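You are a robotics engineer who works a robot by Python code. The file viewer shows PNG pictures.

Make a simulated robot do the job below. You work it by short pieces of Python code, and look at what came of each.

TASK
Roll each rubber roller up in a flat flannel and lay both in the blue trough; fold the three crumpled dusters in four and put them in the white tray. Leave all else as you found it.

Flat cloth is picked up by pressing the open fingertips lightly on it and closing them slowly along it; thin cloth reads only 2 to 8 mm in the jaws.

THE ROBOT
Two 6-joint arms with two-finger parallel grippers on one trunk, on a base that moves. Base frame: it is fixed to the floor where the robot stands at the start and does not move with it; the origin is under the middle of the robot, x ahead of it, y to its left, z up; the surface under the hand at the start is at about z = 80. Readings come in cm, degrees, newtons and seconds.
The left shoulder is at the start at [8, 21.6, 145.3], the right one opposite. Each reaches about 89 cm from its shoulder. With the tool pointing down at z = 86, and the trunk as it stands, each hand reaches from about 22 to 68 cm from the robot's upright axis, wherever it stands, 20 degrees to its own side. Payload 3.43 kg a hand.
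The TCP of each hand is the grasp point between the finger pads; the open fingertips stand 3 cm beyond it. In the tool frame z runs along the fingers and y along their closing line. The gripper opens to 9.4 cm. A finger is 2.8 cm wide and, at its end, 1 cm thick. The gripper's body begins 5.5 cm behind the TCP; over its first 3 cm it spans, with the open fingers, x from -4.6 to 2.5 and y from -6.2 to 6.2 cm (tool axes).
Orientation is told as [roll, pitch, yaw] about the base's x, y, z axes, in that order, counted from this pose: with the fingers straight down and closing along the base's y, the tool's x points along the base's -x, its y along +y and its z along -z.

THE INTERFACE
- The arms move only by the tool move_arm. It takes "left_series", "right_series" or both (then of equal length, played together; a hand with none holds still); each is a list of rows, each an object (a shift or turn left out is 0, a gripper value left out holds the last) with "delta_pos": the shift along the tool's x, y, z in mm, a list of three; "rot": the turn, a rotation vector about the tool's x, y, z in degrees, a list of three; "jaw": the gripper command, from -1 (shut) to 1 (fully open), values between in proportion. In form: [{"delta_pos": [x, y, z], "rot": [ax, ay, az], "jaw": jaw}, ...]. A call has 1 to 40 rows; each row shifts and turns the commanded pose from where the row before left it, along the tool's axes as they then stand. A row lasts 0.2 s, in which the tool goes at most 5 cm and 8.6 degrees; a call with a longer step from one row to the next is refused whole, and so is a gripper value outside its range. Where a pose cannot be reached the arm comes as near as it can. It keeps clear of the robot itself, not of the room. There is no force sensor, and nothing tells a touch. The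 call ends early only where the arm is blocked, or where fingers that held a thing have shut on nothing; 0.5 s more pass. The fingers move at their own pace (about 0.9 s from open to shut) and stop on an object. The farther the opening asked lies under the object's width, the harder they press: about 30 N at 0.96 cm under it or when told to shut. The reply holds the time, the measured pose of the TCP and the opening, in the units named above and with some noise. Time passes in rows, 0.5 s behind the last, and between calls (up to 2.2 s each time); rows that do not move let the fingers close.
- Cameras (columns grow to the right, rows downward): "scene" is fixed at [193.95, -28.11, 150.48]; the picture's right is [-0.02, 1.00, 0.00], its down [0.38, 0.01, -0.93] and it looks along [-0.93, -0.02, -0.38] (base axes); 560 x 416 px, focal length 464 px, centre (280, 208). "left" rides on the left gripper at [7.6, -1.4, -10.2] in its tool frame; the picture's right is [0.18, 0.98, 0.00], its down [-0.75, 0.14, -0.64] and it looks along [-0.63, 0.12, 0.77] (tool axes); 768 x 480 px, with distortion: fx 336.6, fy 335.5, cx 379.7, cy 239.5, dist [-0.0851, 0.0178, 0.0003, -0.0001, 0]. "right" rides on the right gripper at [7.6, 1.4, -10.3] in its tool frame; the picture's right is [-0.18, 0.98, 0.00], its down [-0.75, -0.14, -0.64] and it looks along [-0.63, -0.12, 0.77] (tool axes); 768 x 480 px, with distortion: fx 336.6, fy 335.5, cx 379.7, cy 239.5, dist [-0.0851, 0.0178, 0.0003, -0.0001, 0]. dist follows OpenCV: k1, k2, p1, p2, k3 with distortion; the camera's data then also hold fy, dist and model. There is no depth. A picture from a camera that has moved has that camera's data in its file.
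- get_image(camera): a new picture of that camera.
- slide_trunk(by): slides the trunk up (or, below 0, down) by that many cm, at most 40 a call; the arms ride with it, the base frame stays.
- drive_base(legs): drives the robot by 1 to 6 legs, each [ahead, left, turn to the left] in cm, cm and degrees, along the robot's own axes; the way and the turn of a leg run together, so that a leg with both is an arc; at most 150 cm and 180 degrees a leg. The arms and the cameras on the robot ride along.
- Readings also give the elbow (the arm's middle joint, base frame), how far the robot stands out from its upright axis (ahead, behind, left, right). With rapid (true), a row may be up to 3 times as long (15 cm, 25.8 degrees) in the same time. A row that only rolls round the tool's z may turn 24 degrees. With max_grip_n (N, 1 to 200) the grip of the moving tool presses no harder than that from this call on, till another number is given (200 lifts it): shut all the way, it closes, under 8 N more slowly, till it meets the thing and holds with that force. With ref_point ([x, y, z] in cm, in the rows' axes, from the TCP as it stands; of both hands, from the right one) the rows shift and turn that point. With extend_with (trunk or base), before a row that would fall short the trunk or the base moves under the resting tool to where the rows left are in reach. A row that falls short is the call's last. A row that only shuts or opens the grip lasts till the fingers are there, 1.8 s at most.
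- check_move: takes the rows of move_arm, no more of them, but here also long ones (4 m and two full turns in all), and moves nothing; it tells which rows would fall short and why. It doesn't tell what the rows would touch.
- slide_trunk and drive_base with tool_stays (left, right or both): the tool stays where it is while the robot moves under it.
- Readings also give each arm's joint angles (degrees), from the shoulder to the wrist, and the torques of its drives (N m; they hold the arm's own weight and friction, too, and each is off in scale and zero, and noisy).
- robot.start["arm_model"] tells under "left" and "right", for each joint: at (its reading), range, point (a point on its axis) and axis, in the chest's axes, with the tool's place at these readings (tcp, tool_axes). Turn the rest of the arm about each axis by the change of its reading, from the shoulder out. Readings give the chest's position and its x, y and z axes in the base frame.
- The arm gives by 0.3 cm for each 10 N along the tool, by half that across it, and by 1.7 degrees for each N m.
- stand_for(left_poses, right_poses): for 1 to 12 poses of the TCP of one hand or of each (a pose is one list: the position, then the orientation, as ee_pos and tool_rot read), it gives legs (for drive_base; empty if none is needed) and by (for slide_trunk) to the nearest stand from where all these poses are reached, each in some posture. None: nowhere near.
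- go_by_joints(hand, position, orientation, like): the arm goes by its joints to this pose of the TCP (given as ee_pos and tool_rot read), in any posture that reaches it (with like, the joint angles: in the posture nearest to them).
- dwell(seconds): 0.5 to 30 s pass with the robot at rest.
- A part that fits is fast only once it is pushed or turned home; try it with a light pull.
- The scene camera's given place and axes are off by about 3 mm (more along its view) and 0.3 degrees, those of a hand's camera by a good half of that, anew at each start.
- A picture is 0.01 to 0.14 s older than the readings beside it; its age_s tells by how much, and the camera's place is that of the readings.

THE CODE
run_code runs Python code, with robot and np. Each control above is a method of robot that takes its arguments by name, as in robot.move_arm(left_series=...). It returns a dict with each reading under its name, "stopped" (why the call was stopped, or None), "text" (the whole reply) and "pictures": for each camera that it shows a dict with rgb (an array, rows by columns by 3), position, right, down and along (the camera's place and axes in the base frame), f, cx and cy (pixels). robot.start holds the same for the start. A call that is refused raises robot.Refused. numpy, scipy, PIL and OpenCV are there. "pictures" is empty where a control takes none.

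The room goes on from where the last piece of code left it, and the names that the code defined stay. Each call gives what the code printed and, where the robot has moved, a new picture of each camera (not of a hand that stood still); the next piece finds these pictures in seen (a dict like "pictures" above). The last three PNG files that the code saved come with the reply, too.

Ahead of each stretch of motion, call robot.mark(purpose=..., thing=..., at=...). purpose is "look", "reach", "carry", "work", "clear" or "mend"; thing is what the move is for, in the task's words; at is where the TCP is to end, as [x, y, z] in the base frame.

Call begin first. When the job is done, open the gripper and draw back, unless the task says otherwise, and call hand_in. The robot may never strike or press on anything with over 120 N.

Request:
begin()

```text
The code runs in /workdir/runs/start0.
t: 0.0
left_ee_pos: [53.0, 5.53, 97.23]
left_tool_rot: [0.0, 0.0, 0.1]
left_finger_gap: 9.4
left_joint angles: [-19.6, 20.5, 0.0, 85.3, 0.0, -105.7, 19.7]
left_joint torques: [-0.98, 9.28, 0.09, 9.84, 0.06, 0.09, 0.04]
left_elbow: [23.2, 16.1, 112.7]
right_ee_pos: [43.74, -41.29, 92.93]
right_tool_rot: [0.0, 0.1, 0.1]
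right_finger_gap: 9.4
right_joint angles: [28.9, 8.5, 0.0, 94.3, 0.0, -102.9, -29.0]
right_joint torques: [-0.39, 10.81, 0.37, 7.67, -0.02, -0.03, -0.15]
right_elbow: [15.9, -25.9, 110.0]
trunk travel left (down, up): [-78.5, 5.5]
robot x, y, heading: [0.14, 0.15, 0.0]
stands out: [58.0, 33.0, 30.0, 48.0]
chest position: [0.03, -0.01, 145.31]
chest axes: [[1.0, 0.0, -0.0002], [0.0, 1.0, 0.0001], [0.0002, -0.0001, 1.0]]
at 0 s; pictures: scene, right, left
```

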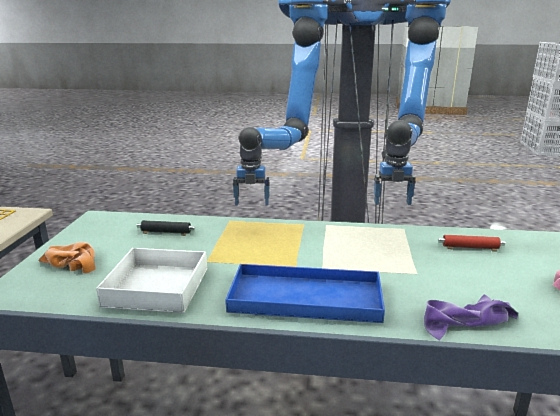

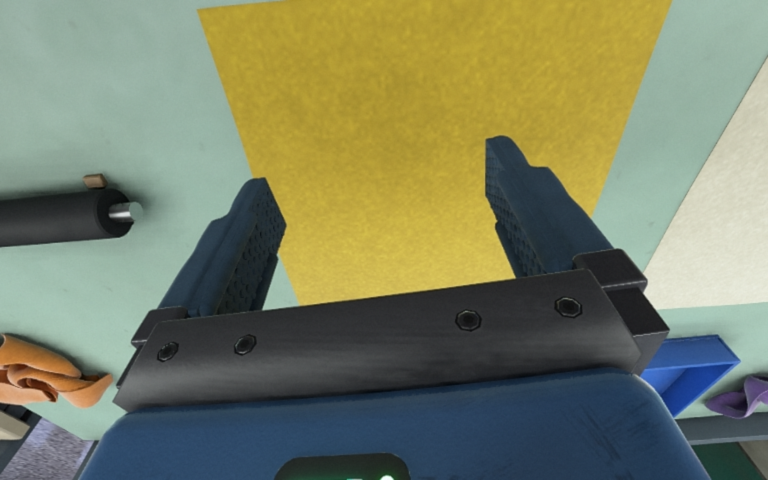

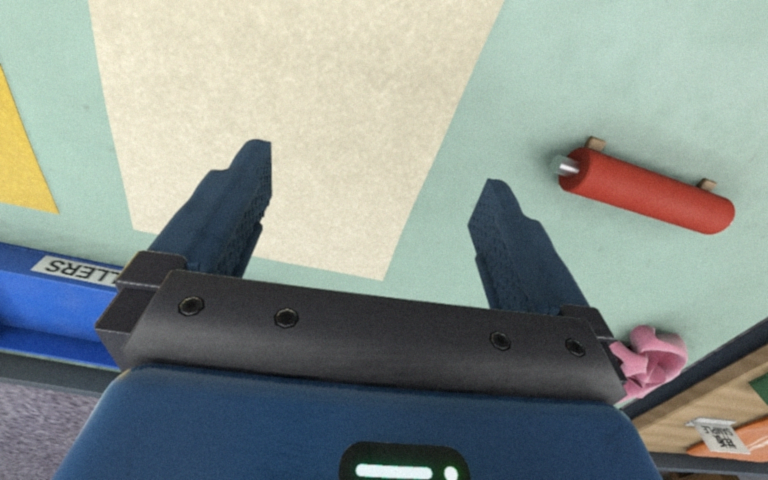

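```python
import cv2, json
from PIL import Image
s=robot.start
print(s.keys())
for k,v in s.items():
    if k not in('pictures','text'): print(k, v)
for c,p in s['pictures'].items():
    print(c,{k:(v if k!='rgb' else v.shape) for k,v in p.items()})
im=s['pictures']['scene']['rgb']
Image.fromarray(im).crop((0,180,560,380)).resize((1680,600),Image.LANCZOS).save('a.png')
```

```text
dict_keys(['stopped', 'text', 't', 'left_ee_pos', 'left_tool_rot', 'left_finger_gap', 'left_joint angles', 'left_joint torques', 'left_elbow', 'right_ee_pos', 'right_tool_rot', 'right_finger_gap', 'right_joint angles', 'right_joint torques', 'right_elbow', 'trunk travel left (down, up)', 'robot x, y, heading', 'stands out', 'chest position', 'chest axes', 'pictures', 'arm_model'])
stopped None
t 0.0
left_ee_pos [53.0, 5.53, 97.23]
left_tool_rot [0.0, 0.0, 0.1]
left_finger_gap 9.4
left_joint angles [-19.6, 20.5, 0.0, 85.3, 0.0, -105.7, 19.7]
left_joint torques [-0.98, 9.28, 0.09, 9.84, 0.06, 0.09, 0.04]
left_elbow [23.2, 16.1, 112.7]
right_ee_pos [43.74, -41.29, 92.93]
right_tool_rot [0.0, 0.1, 0.1]
right_finger_gap 9.4
right_joint angles [28.9, 8.5, 0.0, 94.3, 0.0, -102.9, -29.0]
right_joint torques [-0.39, 10.81, 0.37, 7.67, -0.02, -0.03, -0.15]
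right_elbow [15.9, -25.9, 110.0]
trunk travel left (down, up) [-78.5, 5.5]
robot x, y, heading [0.14, 0.15, 0.0]
stands out [58.0, 33.0, 30.0, 48.0]
chest position [0.03, -0.01, 145.31]
chest axes [[1.0, 0.0, -0.0002], [0.0, 1.0, 0.0001], [0.0002, -0.0001, 1.0]]
arm_model {'left': {'at': [-19.6, 20.52, 0.0, 85.27, 0.02, -105.74, 19.66], 'range': [[-107.0, 107.0], [-66.0, 124.0], [0.0, 0.0], [2.0, 147.0], [-164.0, 164.0], [-115.0, 115.0], [-172.0, 172.0]], 'point': [[7.97, 21.57, 10.21], [7.97, 21.57, 0.02], [11.56, 20.29, -10.16], [23.21, 16.15, -32.62], [33.37, 12.53, -33.42], [52.94, 5.56, -27.53], [52.95, 5.55, -34.53]], 'axis': [[-0.0002, 0.0001, 1.0], [-0.3355, -0.942, 0.0], [0.0, 0.0, 0.0], [-0.3355, -0.942, 0.0], [-0.9064, 0.3228, -0.2723], [-0.3356, -0.942, 0.0003], [-0.0009, 0.0007, 1.0]], 'slides': [False, False, False, False, False, False, False], 'tcp': [52.96, 5.54, -48.03], 'tool_axes': [[-1.0, -0.001, -0.0009], [-0.001, 1.0, -0.0007], [0.0009, -0.0007, -1.0]]}, 'right': {'at': [28.88, 8.54, 0.0, 94.27, -0.04, -102.89, -28.97], 'range': [[-107.0, 107.0], [-66.0, 124.0], [0.0, 0.0], [2.0, 147.0], [-164.0, 164.0], [-115.0, 115.0], [-172.0, 172.0]], 'point': [[7.97, -21.55, 10.21], [7.97, -21.55, 0.02], [9.38, -22.33, -10.73], [15.89, -25.92, -35.27], [25.29, -31.1, -36.62], [43.72, -41.27, -31.83], [43.71, -41.27, -38.83]], 'axis': [[0.0002, -0.0001, -1.0], [-0.483, -0.8756, 0.0], [0.0, 0.0, 0.0], [-0.483, -0.8756, 0.0], [0.8538, -0.471, 0.222], [-0.4831, -0.8755, 0.0006], [-0.0013, 0.0, -1.0]], 'slides': [False, False, False, False, False, False, False], 'tcp': [43.7, -41.27, -52.33], 'tool_axes': [[-1.0, -0.0013, 0.0013], [-0.0013, 1.0, 0.0], [-0.0013, 0.0, -1.0]]}}
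scene {'position': array([193.95, -28.11, 150.48]), 'right': array([-0.0222,  0.9998,  0.    ]), 'down': array([ 0.3781,  0.0084, -0.9257]), 'along': array([-0.9255, -0.0206, -0.3782]), 'f': 464.0, 'cx': 280.0, 'cy': 208.0, 'age_s': 0.1, 'rgb': (416, 560, 3)}
right {'position': array([ 36.16, -40.05, 103.18]), 'right': array([ 1.834e-01,  9.830e-01, -7.000e-04]), 'down': array([ 0.7541, -0.1402,  0.6416]), 'along': array([ 0.6306, -0.1182, -0.767 ]), 'f': 336.6, 'cx': 379.7, 'cy': 239.5, 'fy': 335.5, 'dist': array([-0.0851,  0.0178,  0.0003, -0.0001,  0.    ]), 'model': 'radial', 'age_s': 0.1, 'rgb': (480, 768, 3)}
left {'position': array([ 45.54,   4.07, 107.48]), 'right': array([-0.1843,  0.9829, -0.0016]), 'down': array([0.7525, 0.142 , 0.643 ]), 'along': array([ 0.6322,  0.1173, -0.7658]), 'f': 336.6, 'cx': 379.7, 'cy': 239.5, 'fy': 335.5, 'dist': array([-0.0851,  0.0178,  0.0003, -0.0001,  0.    ]), 'model': 'radial', 'age_s': 0.113, 'rgb': (480, 768, 3)}
at 0 s; pictures: a.png
```

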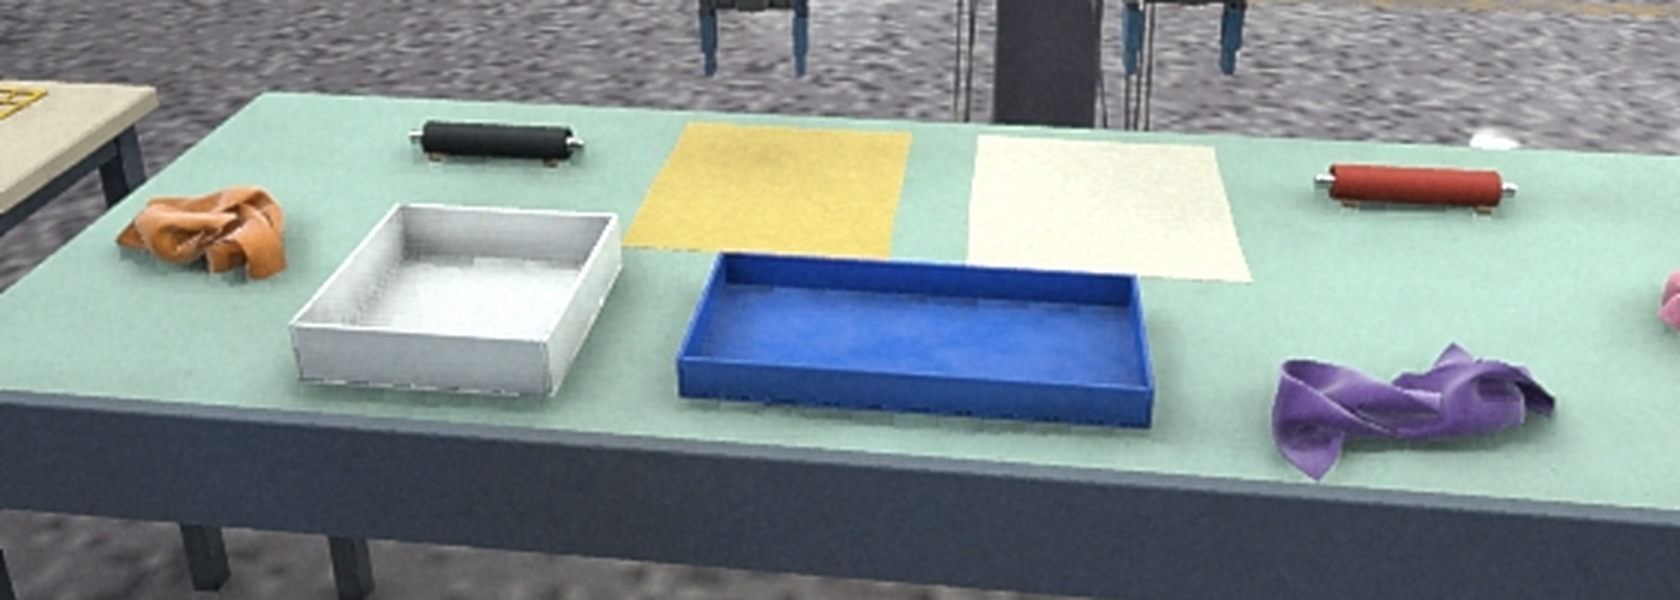

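```python
from scipy.spatial.transform import Rotation as Rot, Slerp
def KD(p):
    K=np.array([[p['f'],0,p['cx']],[0,p.get('fy',p['f']),p['cy']],[0,0,1.]])
    D=np.array(p.get('dist',[0,0,0,0,0]),float)
    return K,D
def camR(p): return np.array([p['right'],p['down'],p['along']],float)
def ray(p,u,v):
    K,D=KD(p)
    x,y=cv2.undistortPointsIter(np.array([[[u,v]]],float),K,D,None,None,(3,50,1e-9))[0,0]
    d=camR(p).T@np.array([x,y,1.]); return d/np.linalg.norm(d)
def hit(p,u,v,z=80):
    d=ray(p,u,v); o=np.array(p['position'],float); return o+d*(z-o[2])/d[2]
def proj(p,P):
    P=np.asarray(P,float); c=(P-np.array(p['position']))@camR(p).T
    K,D=KD(p); x=c[...,0]/c[...,2]; y=c[...,1]/c[...,2]
    r2=x*x+y*y; k=1+D[0]*r2+D[1]*r2*r2
    xd=x*k+2*D[2]*x*y+D[3]*(r2+2*x*x); yd=y*k+D[2]*(r2+2*y*y)+2*D[3]*x*y
    u=K[0,0]*xd+K[0,2]; v=K[1,1]*yd+K[1,2]
    bad=c[...,2]<=0.1
    return np.stack([np.where(bad,-1e4,u),np.where(bad,-1e4,v)],-1)
def tri(obs):
    A=np.zeros((3,3));b=np.zeros(3);L=[]
    for p,u,v in obs:
        d=ray(p,u,v);o=np.array(p['position'],float);M=np.eye(3)-np.outer(d,d);A+=M;b+=M@o;L.append((M,o))
    X=np.linalg.solve(A,b); return X.round(2),[round(float(np.linalg.norm(M@(X-o))),2) for M,o in L]
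def ortho(p,x0,x1,y0,y1,z=80,s=8,name=None,grid=5):
    # view from above: up = +x, left = +y
    xs=x1-(np.arange(int((x1-x0)*s))+.5)/s; ys=y1-(np.arange(int((y1-y0)*s))+.5)/s
    X,Y=np.meshgrid(xs,ys,indexing='ij'); uv=proj(p,np.stack([X,Y,np.full_like(X,z)],-1)).astype(np.float32)
    im=cv2.remap(np.ascontiguousarray(p['rgb']),uv[...,0],uv[...,1],cv2.INTER_CUBIC)
    if grid:
        ov=im.copy()
        for x in np.arange(np.ceil(x0/grid)*grid,x1,grid):
            r=int((x1-x)*s); cv2.line(ov,(0,r),(im.shape[1],r),(0,0,0),1)
        for y in np.arange(np.ceil(y0/grid)*grid,y1,grid):
            c=int((y1-y)*s); cv2.line(ov,(c,0),(c,im.shape[0]),(0,0,0),1)
        im=cv2.addWeighted(im,.75,ov,.25,0)
        g2=grid if grid*s>=40 else 2*grid
        for x in np.arange(np.ceil(x0/g2)*g2,x1,g2):
            cv2.putText(im,'%g'%x,(2,int((x1-x)*s)+4),0,.42,(255,0,0),1,cv2.LINE_AA)
        for y in np.arange(np.ceil(y0/g2)*g2,y1,g2):
            cv2.putText(im,'%g'%y,(int((y1-y)*s)-10,12),0,.42,(255,0,0),1,cv2.LINE_AA)
    if name: Image.fromarray(im).save(name)
    return im
def crop(p,u0,v0,u1,v1,k,name,g=20):
    im=np.array(Image.fromarray(p['rgb']).crop((u0,v0,u1,v1)).resize(((u1-u0)*k,(v1-v0)*k),Image.BICUBIC))
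    if g:
        for u in range((u0//g+1)*g,u1,g):
            c=int((u-u0+.5)*k); cv2.line(im,(c,0),(c,8),(255,0,0),1); cv2.putText(im,str(u),(c-12,20),0,.4,(255,0,0),1,cv2.LINE_AA)
        for v in range((v0//g+1)*g,v1,g):
            r=int((v-v0+.5)*k); cv2.line(im,(0,r),(8,r),(255,0,0),1); cv2.putText(im,str(v),(10,r+4),0,.4,(255,0,0),1,cv2.LINE_AA)
    if name: Image.fromarray(im).save(name)
    return im
P0=s['pictures']
ortho(P0['scene'],15,115,-115,75,80,7,'a.png')
ortho(P0['left'],20,115,-60,90,80,7,'b.png')
ortho(P0['right'],20,115,-115,35,80,7,'c.png')
S=P0['scene']
print(tri([(S,687/3-.5,180+123/3-.5),(P0['right'],198,9)]))
print(tri([(S,1251/3-.5,180+282/3-.5),(P0['left'],384,280)]))
print(tri([(S,967/3-.5,180+265/3-.5),(P0['left'],133,229)]))
```

```text
(array([ 35.67, -50.79,  80.53]), [0.1, 0.1])
(array([73.49,  9.66, 80.75]), [0.12, 0.12])
(array([ 71.04, -18.02,  80.74]), [0.24, 0.24])
at 0 s; pictures: a.png, b.png, c.png
```

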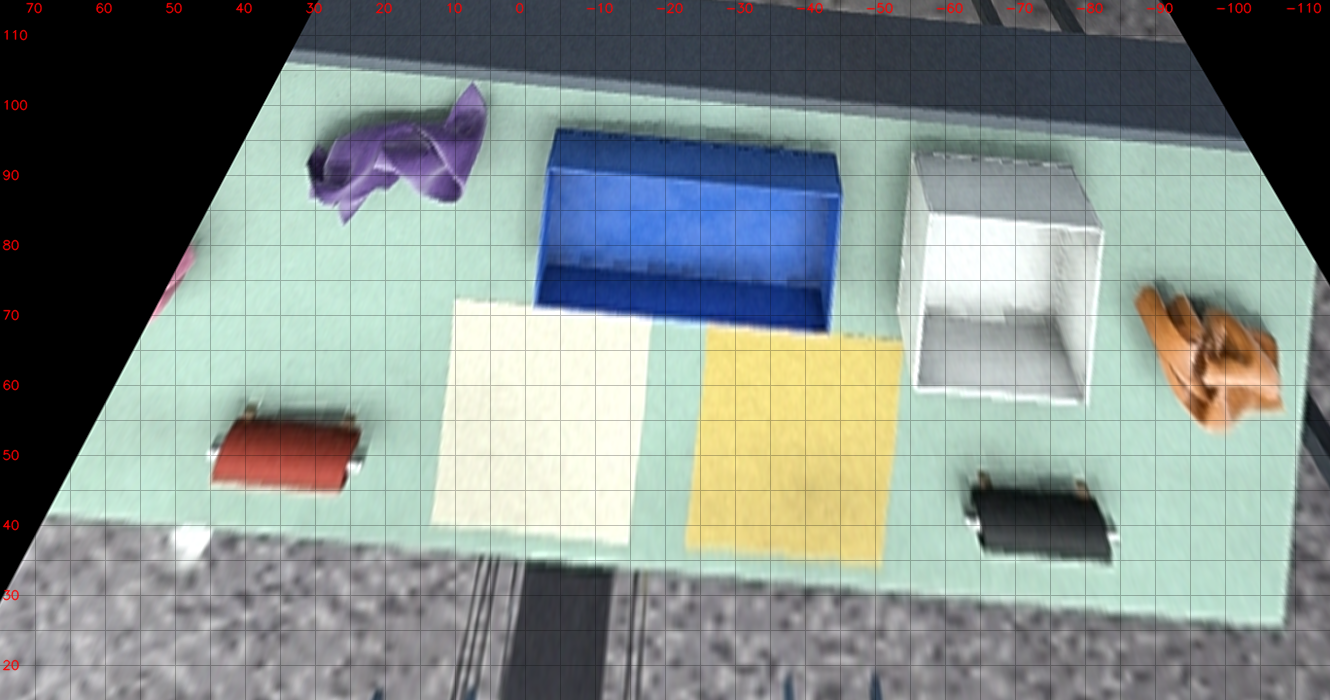

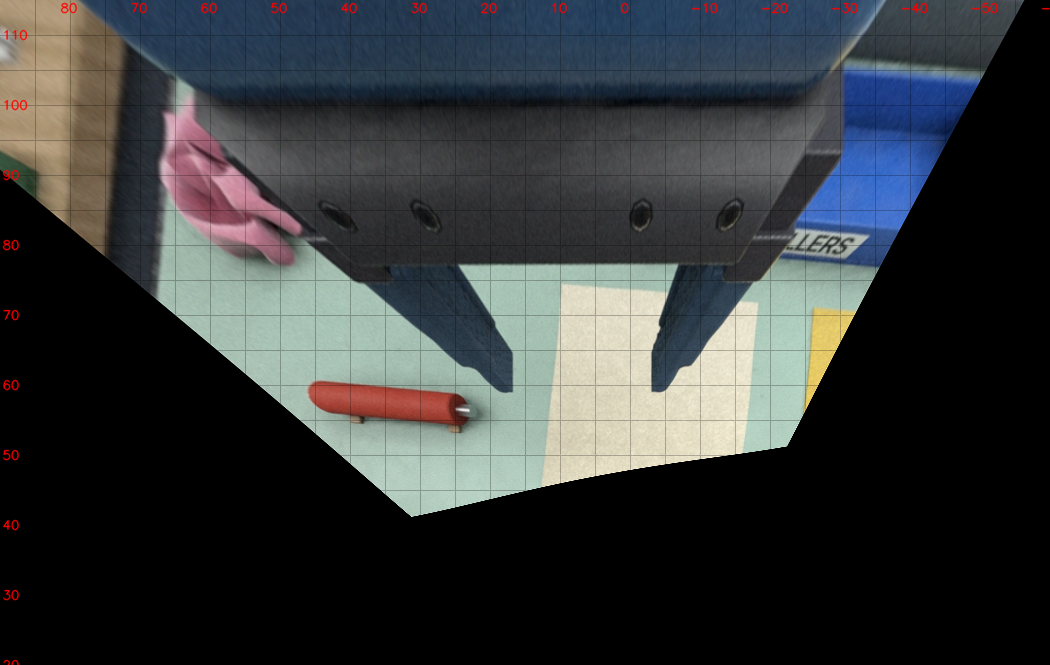

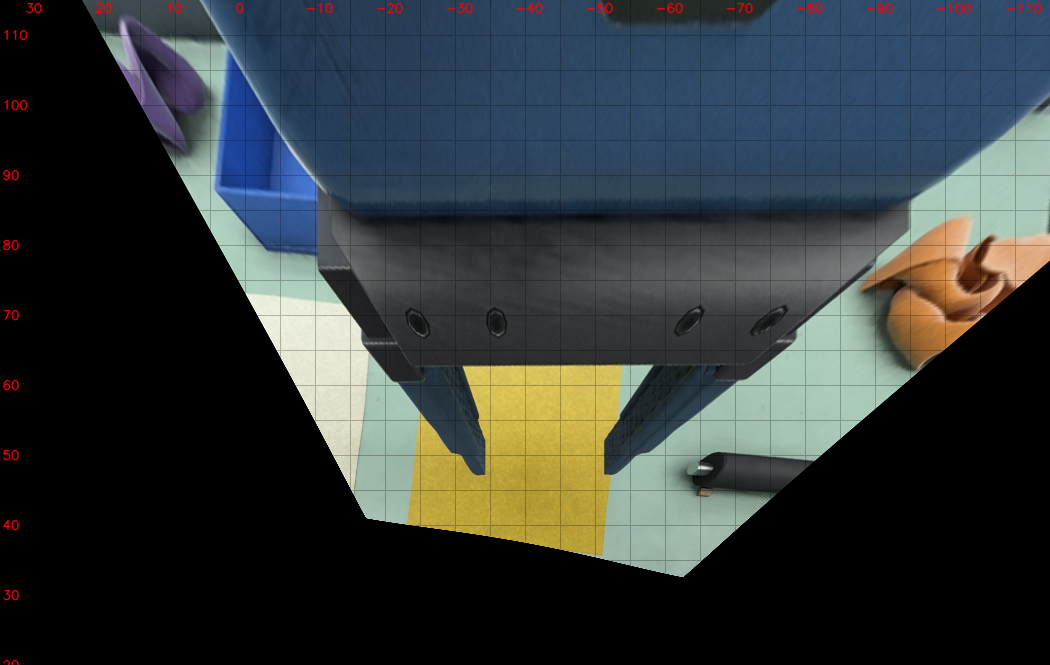

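```python
import time
def snap(cam,n=1):
    acc=None
    for i in range(n):
        r=robot.get_image(camera=cam); p=r['pictures'][cam]
        acc=p['rgb'].astype(float) if acc is None else acc+p['rgb']
    p=dict(p); p['rgb']=(acc/n).round().astype(np.uint8); return p
t0=time.time()
S0=snap('scene',6); L0=snap('left',3); R0=snap('right',3)
print(time.time()-t0)
r=robot.get_image(camera='scene'); print(r.keys(), r['text'])
a=crop(S0,425,220,525,265,8,None,10); b=crop(S0,120,205,220,250,8,None,10)
Image.fromarray(np.vstack([a,b])).save('a.png')
crop(L0,535,120,755,250,5,'b.png')
crop(R0,0,155,180,265,5,'c.png')
```

```text
4.244957447052002
dict_keys(['stopped', 'text', 'taken', 'pictures']) taken
at 0 s; pictures: a.png, b.png, c.png
```

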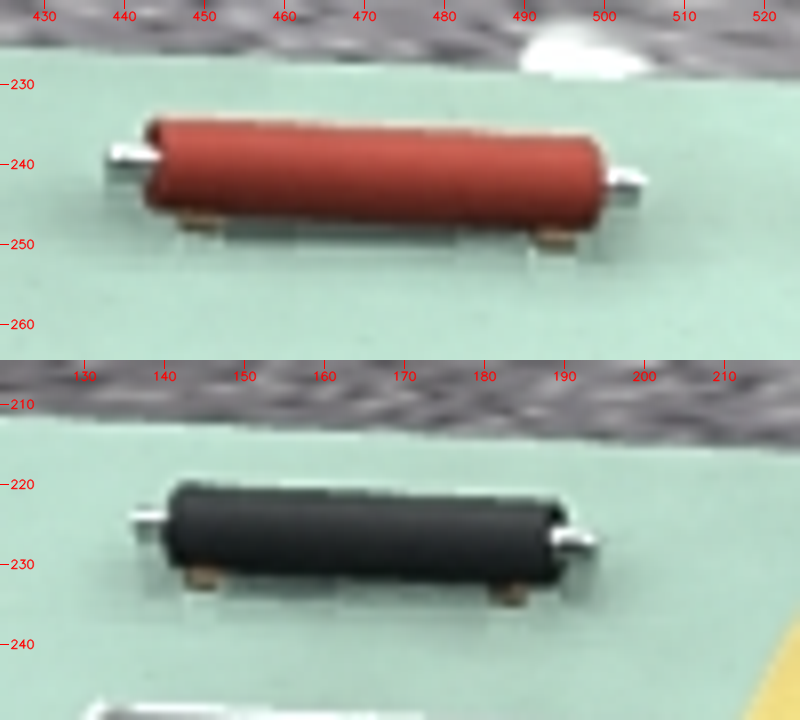

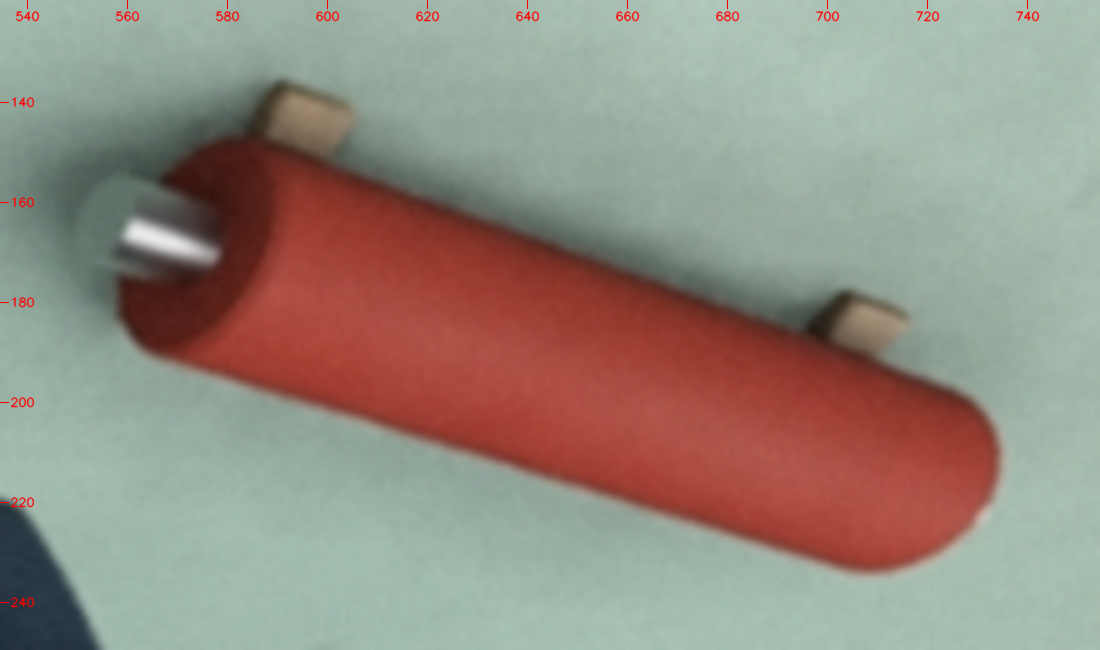

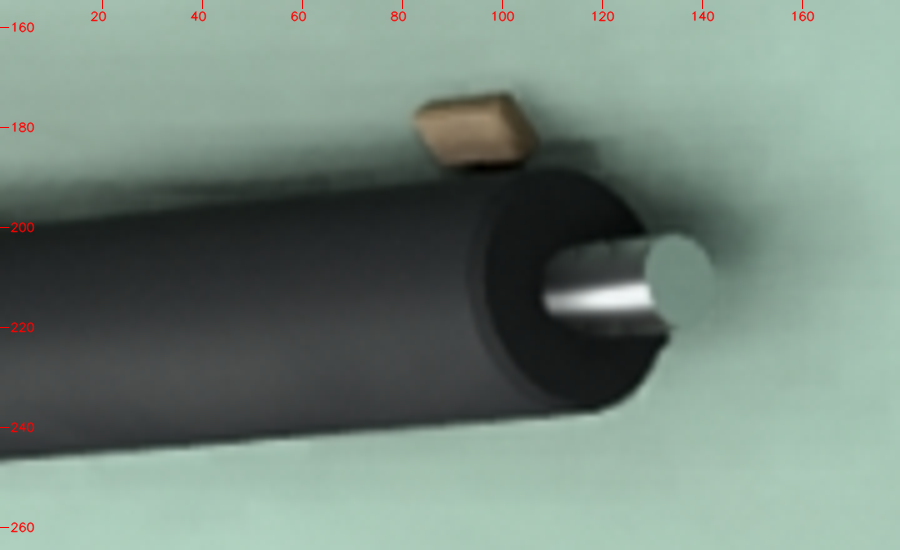

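```python
from scipy.optimize import least_squares
from scipy.ndimage import map_coordinates, gaussian_filter
def edgepts(p,a,b,n=30,w=4):
    a=np.array(a,float);b=np.array(b,float);d=(b-a)/np.linalg.norm(b-a);nn=np.array([-d[1],d[0]])
    im=p['rgb'].astype(float);out=[]
    ts=np.arange(-w,w+.01,.25)
    for t in np.linspace(.08,.92,n):
        c=a+(b-a)*t; prof=0
        for o in(-1,0,1):
            q=c+o*d+ts[:,None]*nn
            prof=prof+np.stack([map_coordinates(im[...,k],[q[:,1],q[:,0]],order=1,mode='nearest') for k in range(3)],-1)
        g=np.linalg.norm(np.gradient(prof,axis=0),axis=1); g=np.clip(g-.5*g.max(),0,None)
        out.append(c+nn*(g@ts)/g.sum())
    return np.array(out)
TH=np.radians(-5.2); EX=np.array([np.cos(TH),np.sin(TH),0]); EY=np.array([-np.sin(TH),np.cos(TH),0]); EZ=np.array([0,0,1.])
def lineY(p,pts,z):
    P=np.array([hit(p,*q,z) for q in pts]); k=np.polyfit(P[:,0]-60,P[:,1],1); return np.degrees(np.arctan(k[0])).round(2),k[1].round(2)
E={'Lcream_r':(L0,edgepts(L0,(89,0),(133,229))),'Rcream_r':(R0,edgepts(R0,(767,57),(650,255))),
   'Lyel_l':(L0,edgepts(L0,(0,62),(58,212))),'Ryel_l':(R0,edgepts(R0,(671,0),(593,215))),
   'Lcream_l':(L0,edgepts(L0,(504,0),(384,280))),'Ryel_r':(R0,edgepts(R0,(198,9),(252,175)))}
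for z in(80,80.3,80.6,80.9):
    print(z,{k:lineY(p,q,z) for k,(p,q) in E.items()})
def cylfit(obs,x0):
    def f(x):
        c=np.array([x[0],x0[4],x[1]]);a=np.array([-np.sin(x[2]),np.cos(x[2]),0]);res=[]
        for p,pts,w in obs:
            o=np.array(p['position'])
            for q in pts:
                d=ray(p,*q);n=np.cross(d,a);n/=np.linalg.norm(n);res.append(w*(abs((o-c)@n)-x[3]))
        return res
    r=least_squares(f,x0[:4],loss='soft_l1',f_scale=.05);return r.x,np.std(r.fun)
print('red',cylfit([(L0,edgepts(L0,(605,153),(695,187)),1),(L0,edgepts(L0,(570,191),(703,233)),1),(S0,edgepts(S0,(446,234.5),(497,237),w=2),.3),(S0,edgepts(S0,(455,246),(488,248),w=2),.1)],[56,82.5,TH,2,33]))
print('black',cylfit([(R0,edgepts(R0,(0,200),(80,192)),1),(R0,edgepts(R0,(0,247),(118,237)),1),(S0,edgepts(S0,(143,220),(188,222),w=2),.3),(S0,edgepts(S0,(150,231),(178,232),w=2),.1)],[46,82.5,TH,2,-73]))
print(tri([(L0,556,164),(S0,437.7,239.5)]),tri([(R0,135.5,211),(S0,194,227.5)]))
print(hit(S0,443.5,240,82.5),hit(S0,499.5,242.5,82.5),hit(S0,140.5,225,82.3),hit(S0,189.5,227,82.3))
```

```text
80 {'Lcream_r': (np.float64(-5.62), np.float64(-17.19)), 'Rcream_r': (np.float64(-7.04), np.float64(-17.42)), 'Lyel_l': (np.float64(-5.39), np.float64(-25.27)), 'Ryel_l': (np.float64(-6.31), np.float64(-25.39)), 'Lcream_l': (np.float64(-6.16), np.float64(11.06)), 'Ryel_r': (np.float64(-5.85), np.float64(-53.53))}
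80.3 {'Lcream_r': (np.float64(-5.62), np.float64(-16.97)), 'Rcream_r': (np.float64(-7.04), np.float64(-17.75)), 'Lyel_l': (np.float64(-5.39), np.float64(-24.96)), 'Ryel_l': (np.float64(-6.31), np.float64(-25.61)), 'Lcream_l': (np.float64(-6.16), np.float64(10.97)), 'Ryel_r': (np.float64(-5.85), np.float64(-53.38))}
80.6 {'Lcream_r': (np.float64(-5.62), np.float64(-16.76)), 'Rcream_r': (np.float64(-7.04), np.float64(-18.08)), 'Lyel_l': (np.float64(-5.39), np.float64(-24.66)), 'Ryel_l': (np.float64(-6.31), np.float64(-25.84)), 'Lcream_l': (np.float64(-6.16), np.float64(10.87)), 'Ryel_r': (np.float64(-5.85), np.float64(-53.24))}
80.9 {'Lcream_r': (np.float64(-5.62), np.float64(-16.54)), 'Rcream_r': (np.float64(-7.04), np.float64(-18.41)), 'Lyel_l': (np.float64(-5.39), np.float64(-24.35)), 'Ryel_l': (np.float64(-6.31), np.float64(-26.06)), 'Lcream_l': (np.float64(-6.16), np.float64(10.78)), 'Ryel_r': (np.float64(-5.85), np.float64(-53.1))}
red (array([56.27279556, 82.93172928, -0.09413029,  1.90393477]), np.float64(0.015684021566283714))
black (array([45.71297364, 82.48893255, -0.08796512,  1.97893977]), np.float64(0.030999327040066898))
(array([55.18, 20.68, 82.95]), [0.14, 0.14]) (array([ 46.78, -61.45,  82.61]), [0.1, 0.1])
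[54.42768801 22.99010788 82.5       ] [55.88672163 40.77654115 82.5       ] [ 44.23222983 -81.1958338   82.3       ] [ 45.55079255 -63.38092136  82.3       ]
at 0 s; pictures: none, as the robot has not moved
```

```python
im=S0['rgb'].astype(float); q=dict(S0); q['rgb']=(255*(im/255)**.6).astype(np.uint8)
crop(q,0,300,560,416,3,'a.png',40)
crop(q,200,0,520,230,4,'b.png',40)
AM=s['arm_model']
def fk(h,q):
    m=AM[h];R=np.eye(3);t=np.zeros(3);pts=[]
    for i in range(7):
        a=np.array(m['axis'][i]);p=np.array(m['point'][i]);pts.append(R@p+t)
        if not a.any():continue
        Ri=Rot.from_rotvec(a/np.linalg.norm(a)*np.radians(q[i]-m['at'][i])).as_matrix()
        t=t+R@(p-Ri@p);R=R@Ri
    return R@np.array(m['tcp'])+t,R@np.array(m['tool_axes']).T,pts
RD=np.diag([-1.,1,-1])
def Rof(rpy): return Rot.from_euler('xyz',rpy,degrees=True).as_matrix()@RD
def rpyof(R): return Rot.from_matrix(R@RD).as_euler('xyz',degrees=True)
def ik(h,P,R,base=(0,0,0),cz=145.3,q0=None):
    Rb=Rot.from_euler('z',base[2],degrees=True).as_matrix()
    Pc=Rb.T@(np.array(P,float)-[base[0],base[1],cz]);Rc=Rb.T@R
    idx=[0,1,3,4,5,6];m=AM[h];rg=np.array(m['range'])[idx]
    q0=np.array(m['at'] if q0 is None else q0,float)
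    def f(x):
        q=np.zeros(7);q[idx]=x;p,r,_=fk(h,q)
        return np.r_[p-Pc,20*Rot.from_matrix(r@Rc.T).as_rotvec()]
    r=least_squares(f,np.clip(q0[idx],rg[:,0]+1.1,rg[:,1]-1.1),bounds=(rg[:,0]+1,rg[:,1]-1),max_nfev=60)
    q=np.zeros(7);q[idx]=r.x;return q.round(1),round(float(np.linalg.norm(r.fun)),2)
print(fk('left',AM['left']['at'])[:2])
for rho in(15,20,25,30,40,50,55,60,64):
    print(rho,[ (cz,ik('left',[8+rho,21.6,83],Rof([0,0,0]),cz=cz)[1]) for cz in(150,145,140,135,130,125,120)])
print(robot.stand_for(left_poses=[[87.5,-24,86,0,0,-95]]))
```

```text
(array([ 52.96,   5.54, -48.03]), array([[-1.e+00, -1.e-03,  9.e-04],
       [-1.e-03,  1.e+00, -7.e-04],
       [-9.e-04, -7.e-04, -1.e+00]]))
15 [(150, 0.0), (145, 0.0), (140, 0.0), (135, 0.0), (130, 0.0), (125, 1.43), (120, 6.15)]
20 [(150, 0.0), (145, 0.0), (140, 0.0), (135, 0.0), (130, 0.0), (125, 1.92), (120, 5.05)]
25 [(150, 0.0), (145, 0.0), (140, 0.0), (135, 0.0), (130, 0.0), (125, 2.58), (120, 5.15)]
30 [(150, 0.0), (145, 0.0), (140, 0.0), (135, 0.0), (130, 0.2), (125, 2.88), (120, 5.52)]
40 [(150, 0.0), (145, 0.0), (140, 0.0), (135, 0.0), (130, 0.0), (125, 2.33), (120, 5.06)]
50 [(150, 0.0), (145, 0.0), (140, 0.0), (135, 0.0), (130, 0.0), (125, 0.0), (120, 2.73)]
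55 [(150, 2.93), (145, 0.42), (140, 0.0), (135, 0.0), (130, 0.0), (125, 0.0), (120, 0.52)]
60 [(150, 6.07), (145, 3.58), (140, 1.42), (135, 0.0), (130, 0.0), (125, 0.0), (120, 0.0)]
64 [(150, 8.67), (145, 6.2), (140, 4.05), (135, 2.21), (130, 0.66), (125, 0.0), (120, 0.0)]
{'stopped': None, 'text': 'legs: [[15.0, -7.5, 0.0], [0.0, 0.0, -60.0]]\nby: -20.0', 'legs': [[15.0, -7.5, 0.0], [0.0, 0.0, -60.0]], 'by': -20.0, 'pictures': {}}
at 0 s; pictures: scene, a.png, b.png
```

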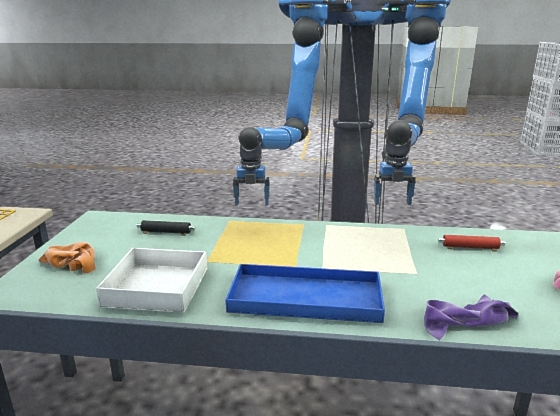

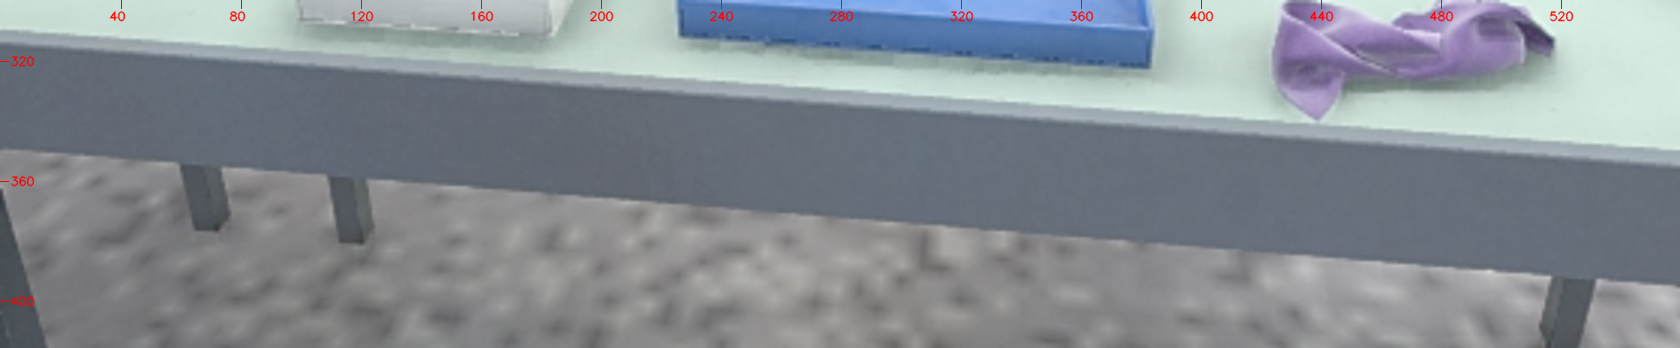

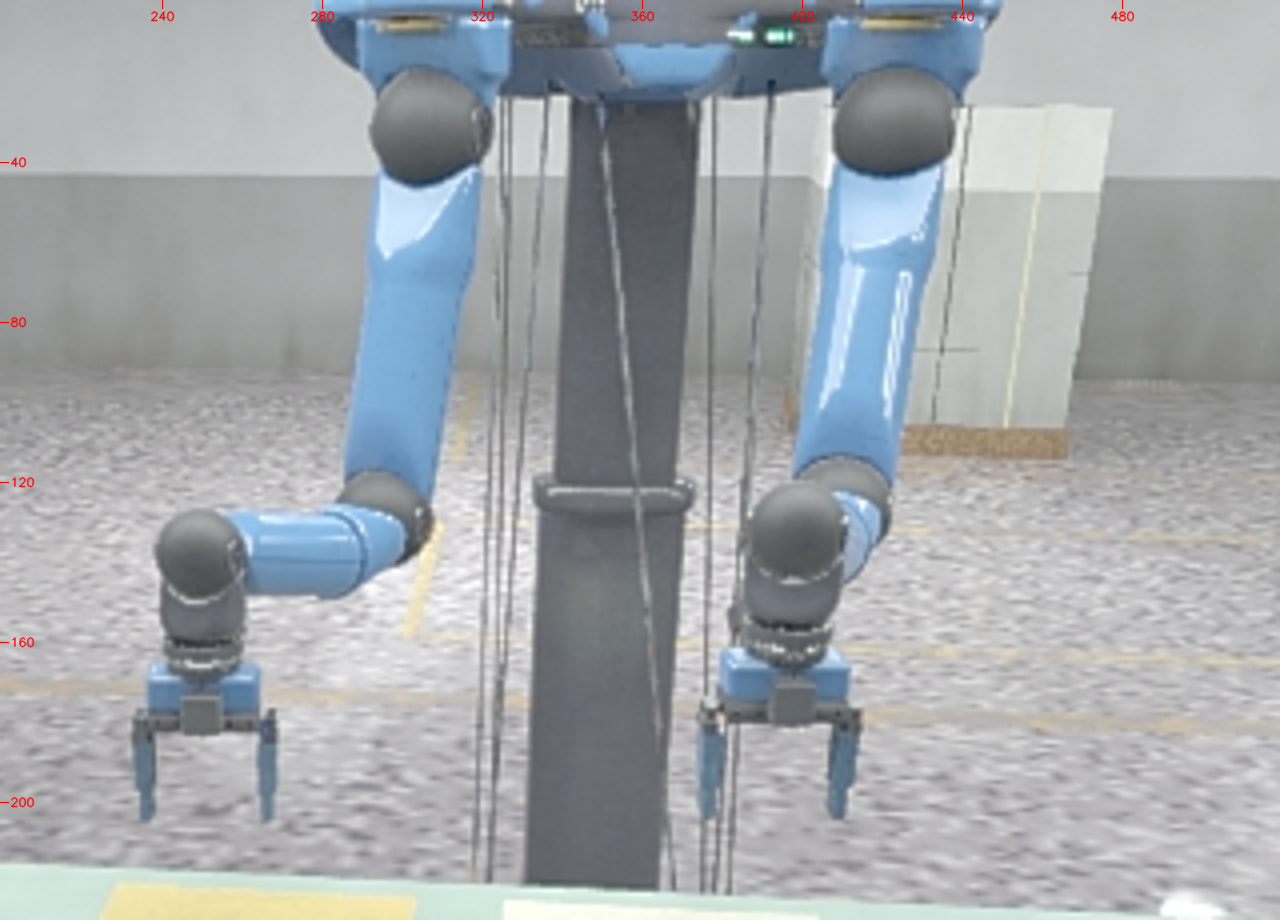

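```python
def fitline(pts):
    c=pts.mean(0);d=np.linalg.svd(pts-c)[2][0];return c,d
def isect(l1,l2):
    t=np.linalg.solve(np.array([l1[1],-l2[1]]).T,l2[0]-l1[0]);return l1[0]+t[0]*l1[1]
def quad(p,cs,w=2.5):
    ls=[fitline(edgepts(p,a,b,w=w)) for a,b in cs];return [isect(ls[i-1],ls[i]) for i in range(4)]
yq=quad(S0,[((228.5,220.5),(303.5,223.7)),((303.5,223.7),(296.5,264)),((236,263),(207.5,261.3)),((207.5,261.3),(228.5,220.5))])
cq=quad(S0,[((325,224.5),(404,228.5)),((404,228.5),(416.5,273.5)),((416.5,273.5),(383,271.5)),((322,266),(325,224.5))])
print(np.round(yq,1),np.round(cq,1))
cor=[(yq[0],hit(R0,197.6,9.3,80)),(yq[2],hit(L0,58.5,212.5,80)),(cq[2],hit(L0,384,280,80)),(cq[3],hit(L0,133,229,80)),
     (np.array([437.7,239.5]),hit(L0,556,164,82.05)),(np.array([194,227.5]),hit(R0,135.5,211,82.05))]
for a,b in cor: print(a.round(1),b.round(2),proj(S0,b).round(1))
def adj(p,x):
    q=dict(p);R=Rot.from_rotvec(np.radians(x[:3])).as_matrix()
    for k in('right','down','along'):q[k]=R@np.array(p[k])
    q['position']=np.array(p['position'])+x[3:6];return q
r=least_squares(lambda x:np.r_[np.ravel([(proj(adj(S0,x),b)-a)/.5 for a,b in cor]),x[:3]/.3,x[3:]/.35],np.zeros(6));SC=r.x;print(SC.round(2),(r.fun[:12]*.5).round(1))
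TH=np.radians(-5.7);RT=Rot.from_rotvec([0,0,TH]).as_matrix()   # table -> base
def toT(p,cam=None):
    if cam=='scene': p=adj(p,SC)
    q=dict(p)
    for k in('right','down','along','position'):q[k]=RT.T@np.array(p[k],float)
    return q
S1=toT(S0,'scene');L1=toT(L0);R1=toT(R0)
print('yellow',[hit(S1,*c).round(1)[:2] for c in yq]);print('cream',[hit(S1,*c).round(1)[:2] for c in cq])
print('red',hit(S1,437.7,239.5,82.05),hit(S1,505,242.7,82.05),'black',hit(S1,194,227.5,82.05),hit(S1,136,224.8,82.05))
print('L',hit(L1,556,164,82.05),hit(L1,572,169,82.05),hit(R1,135.5,211,82.05),hit(R1,115,213,82.05))
ortho(S1,30,115,-110,75,80,7,'a.png')
crop(S0,80,235,400,330,5,'b.png')
```

```text
[[228.9 220.3]
 [303.5 224.1]
 [294.6 267.6]
 [205.9 261.3]] [[325.3 224.5]
 [403.6 228.5]
 [416.4 273.5]
 [321.3 268.1]]
[228.9 220.3] [ 35.67 -50.97  80.  ] [228.3 221.9]
[294.6 267.6] [ 70.87 -26.21  80.  ] [295.3 269.8]
[416.4 273.5] [74.32  9.94 80.  ] [418.3 277.1]
[321.3 268.1] [ 71.72 -18.34  80.  ] [321.5 271.5]
[437.7 239.5] [55.51 21.12 82.05] [438.6 242.6]
[194.  227.5] [ 47.05 -61.89  82.05] [192.9 229.5]
[-0.23 -0.22 -0.04  0.8   0.26  0.14] [-0.5 -0.4  0.5 -0.5  1.   0.3 -0.2  0.6 -0.1  0.1 -0.8 -0. ]
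yellow [array([ 40.9, -46.9]), array([ 41.3, -18.8]), array([ 73.5, -19.2]), array([ 72.7, -47.1])]
cream [array([ 40.7, -10.9]), array([41. , 17.2]), array([72.8, 17. ]), array([ 72.8, -11.1])]
red [53.07457512 26.56109982 82.05      ] [53.02308731 47.87812892 82.05      ] black [ 52.93972698 -56.63315518  82.05      ] [ 53.03409442 -77.92100009  82.05      ]
L [53.13325312 26.52711377 82.05      ] [53.11261251 28.1742533  82.05      ] [ 52.96298865 -56.91091011  82.05      ] [ 52.97907428 -58.79788765  82.05      ]
at 0 s; pictures: a.png, b.png
```

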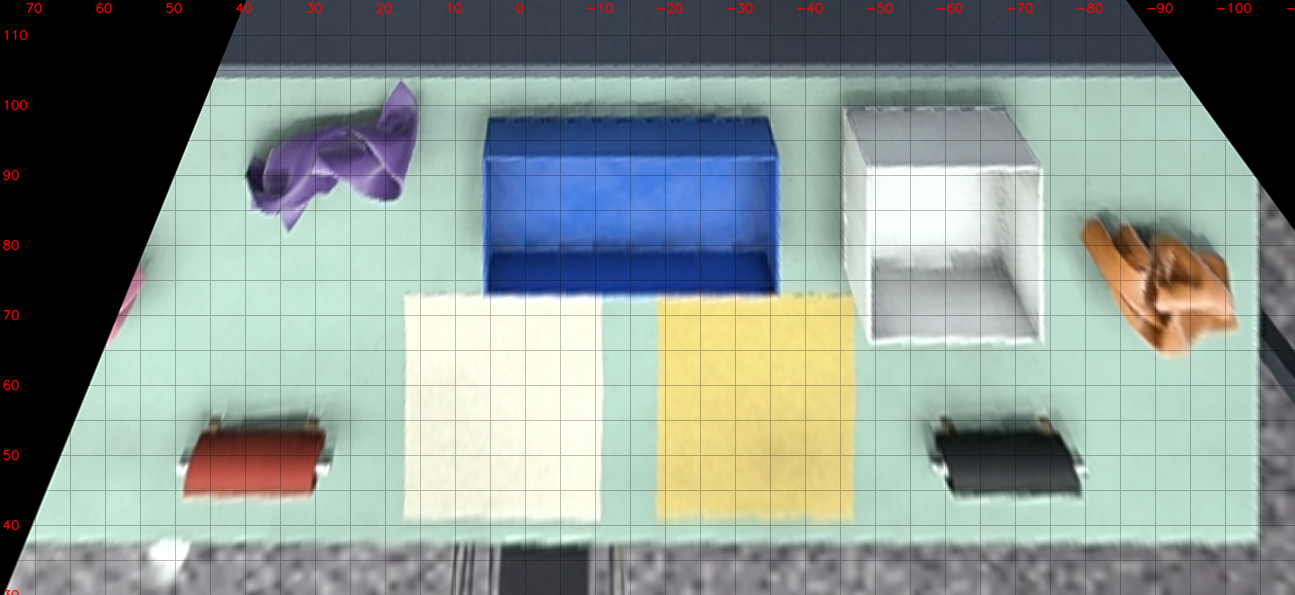

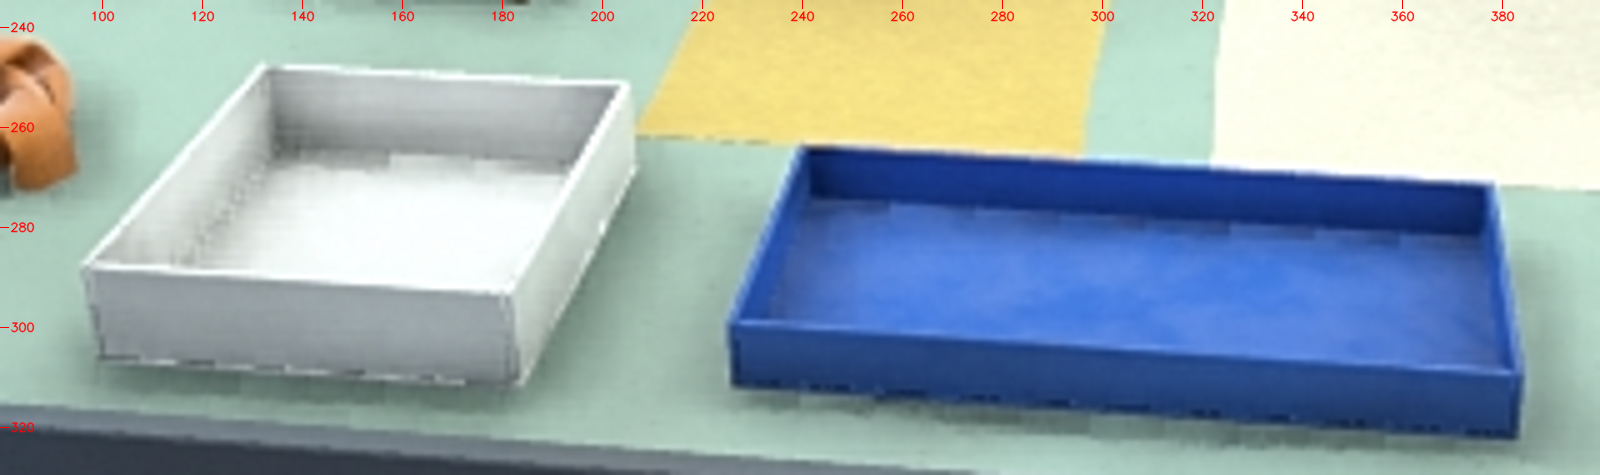

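```python
pos=np.array(s['right_ee_pos']);Rr=Rof(s['right_tool_rot'])
q=dict(R0);q['rgb']=(255*(R0['rgb']/255.)**.55).astype(np.uint8)
outs=[]
for yy in(4.7,-4.7):
    xs=np.arange(-3,3,.02);zs=np.arange(-5,4.5,.02);Z,X=np.meshgrid(zs,xs,indexing='ij')
    P=pos+np.stack([X,np.full_like(X,yy),Z],-1)@Rr.T
    uv=proj(R0,P).astype(np.float32);im=cv2.remap(q['rgb'],uv[...,0],uv[...,1],cv2.INTER_CUBIC)
    for z in range(-4,5): cv2.line(im,(0,(z+5)*50),(300,(z+5)*50),(255,0,0),1);cv2.putText(im,str(z),(2,(z+5)*50-2),0,.4,(255,0,0))
    for x in range(-2,3): cv2.line(im,((x+3)*50,0),((x+3)*50,475),(255,0,0),1)
    outs.append(im)
Image.fromarray(np.hstack(outs)).save('a.png')
crop(q,460,120,680,300,4,'b.png')
```

```text
at 0 s; pictures: a.png, b.png
```

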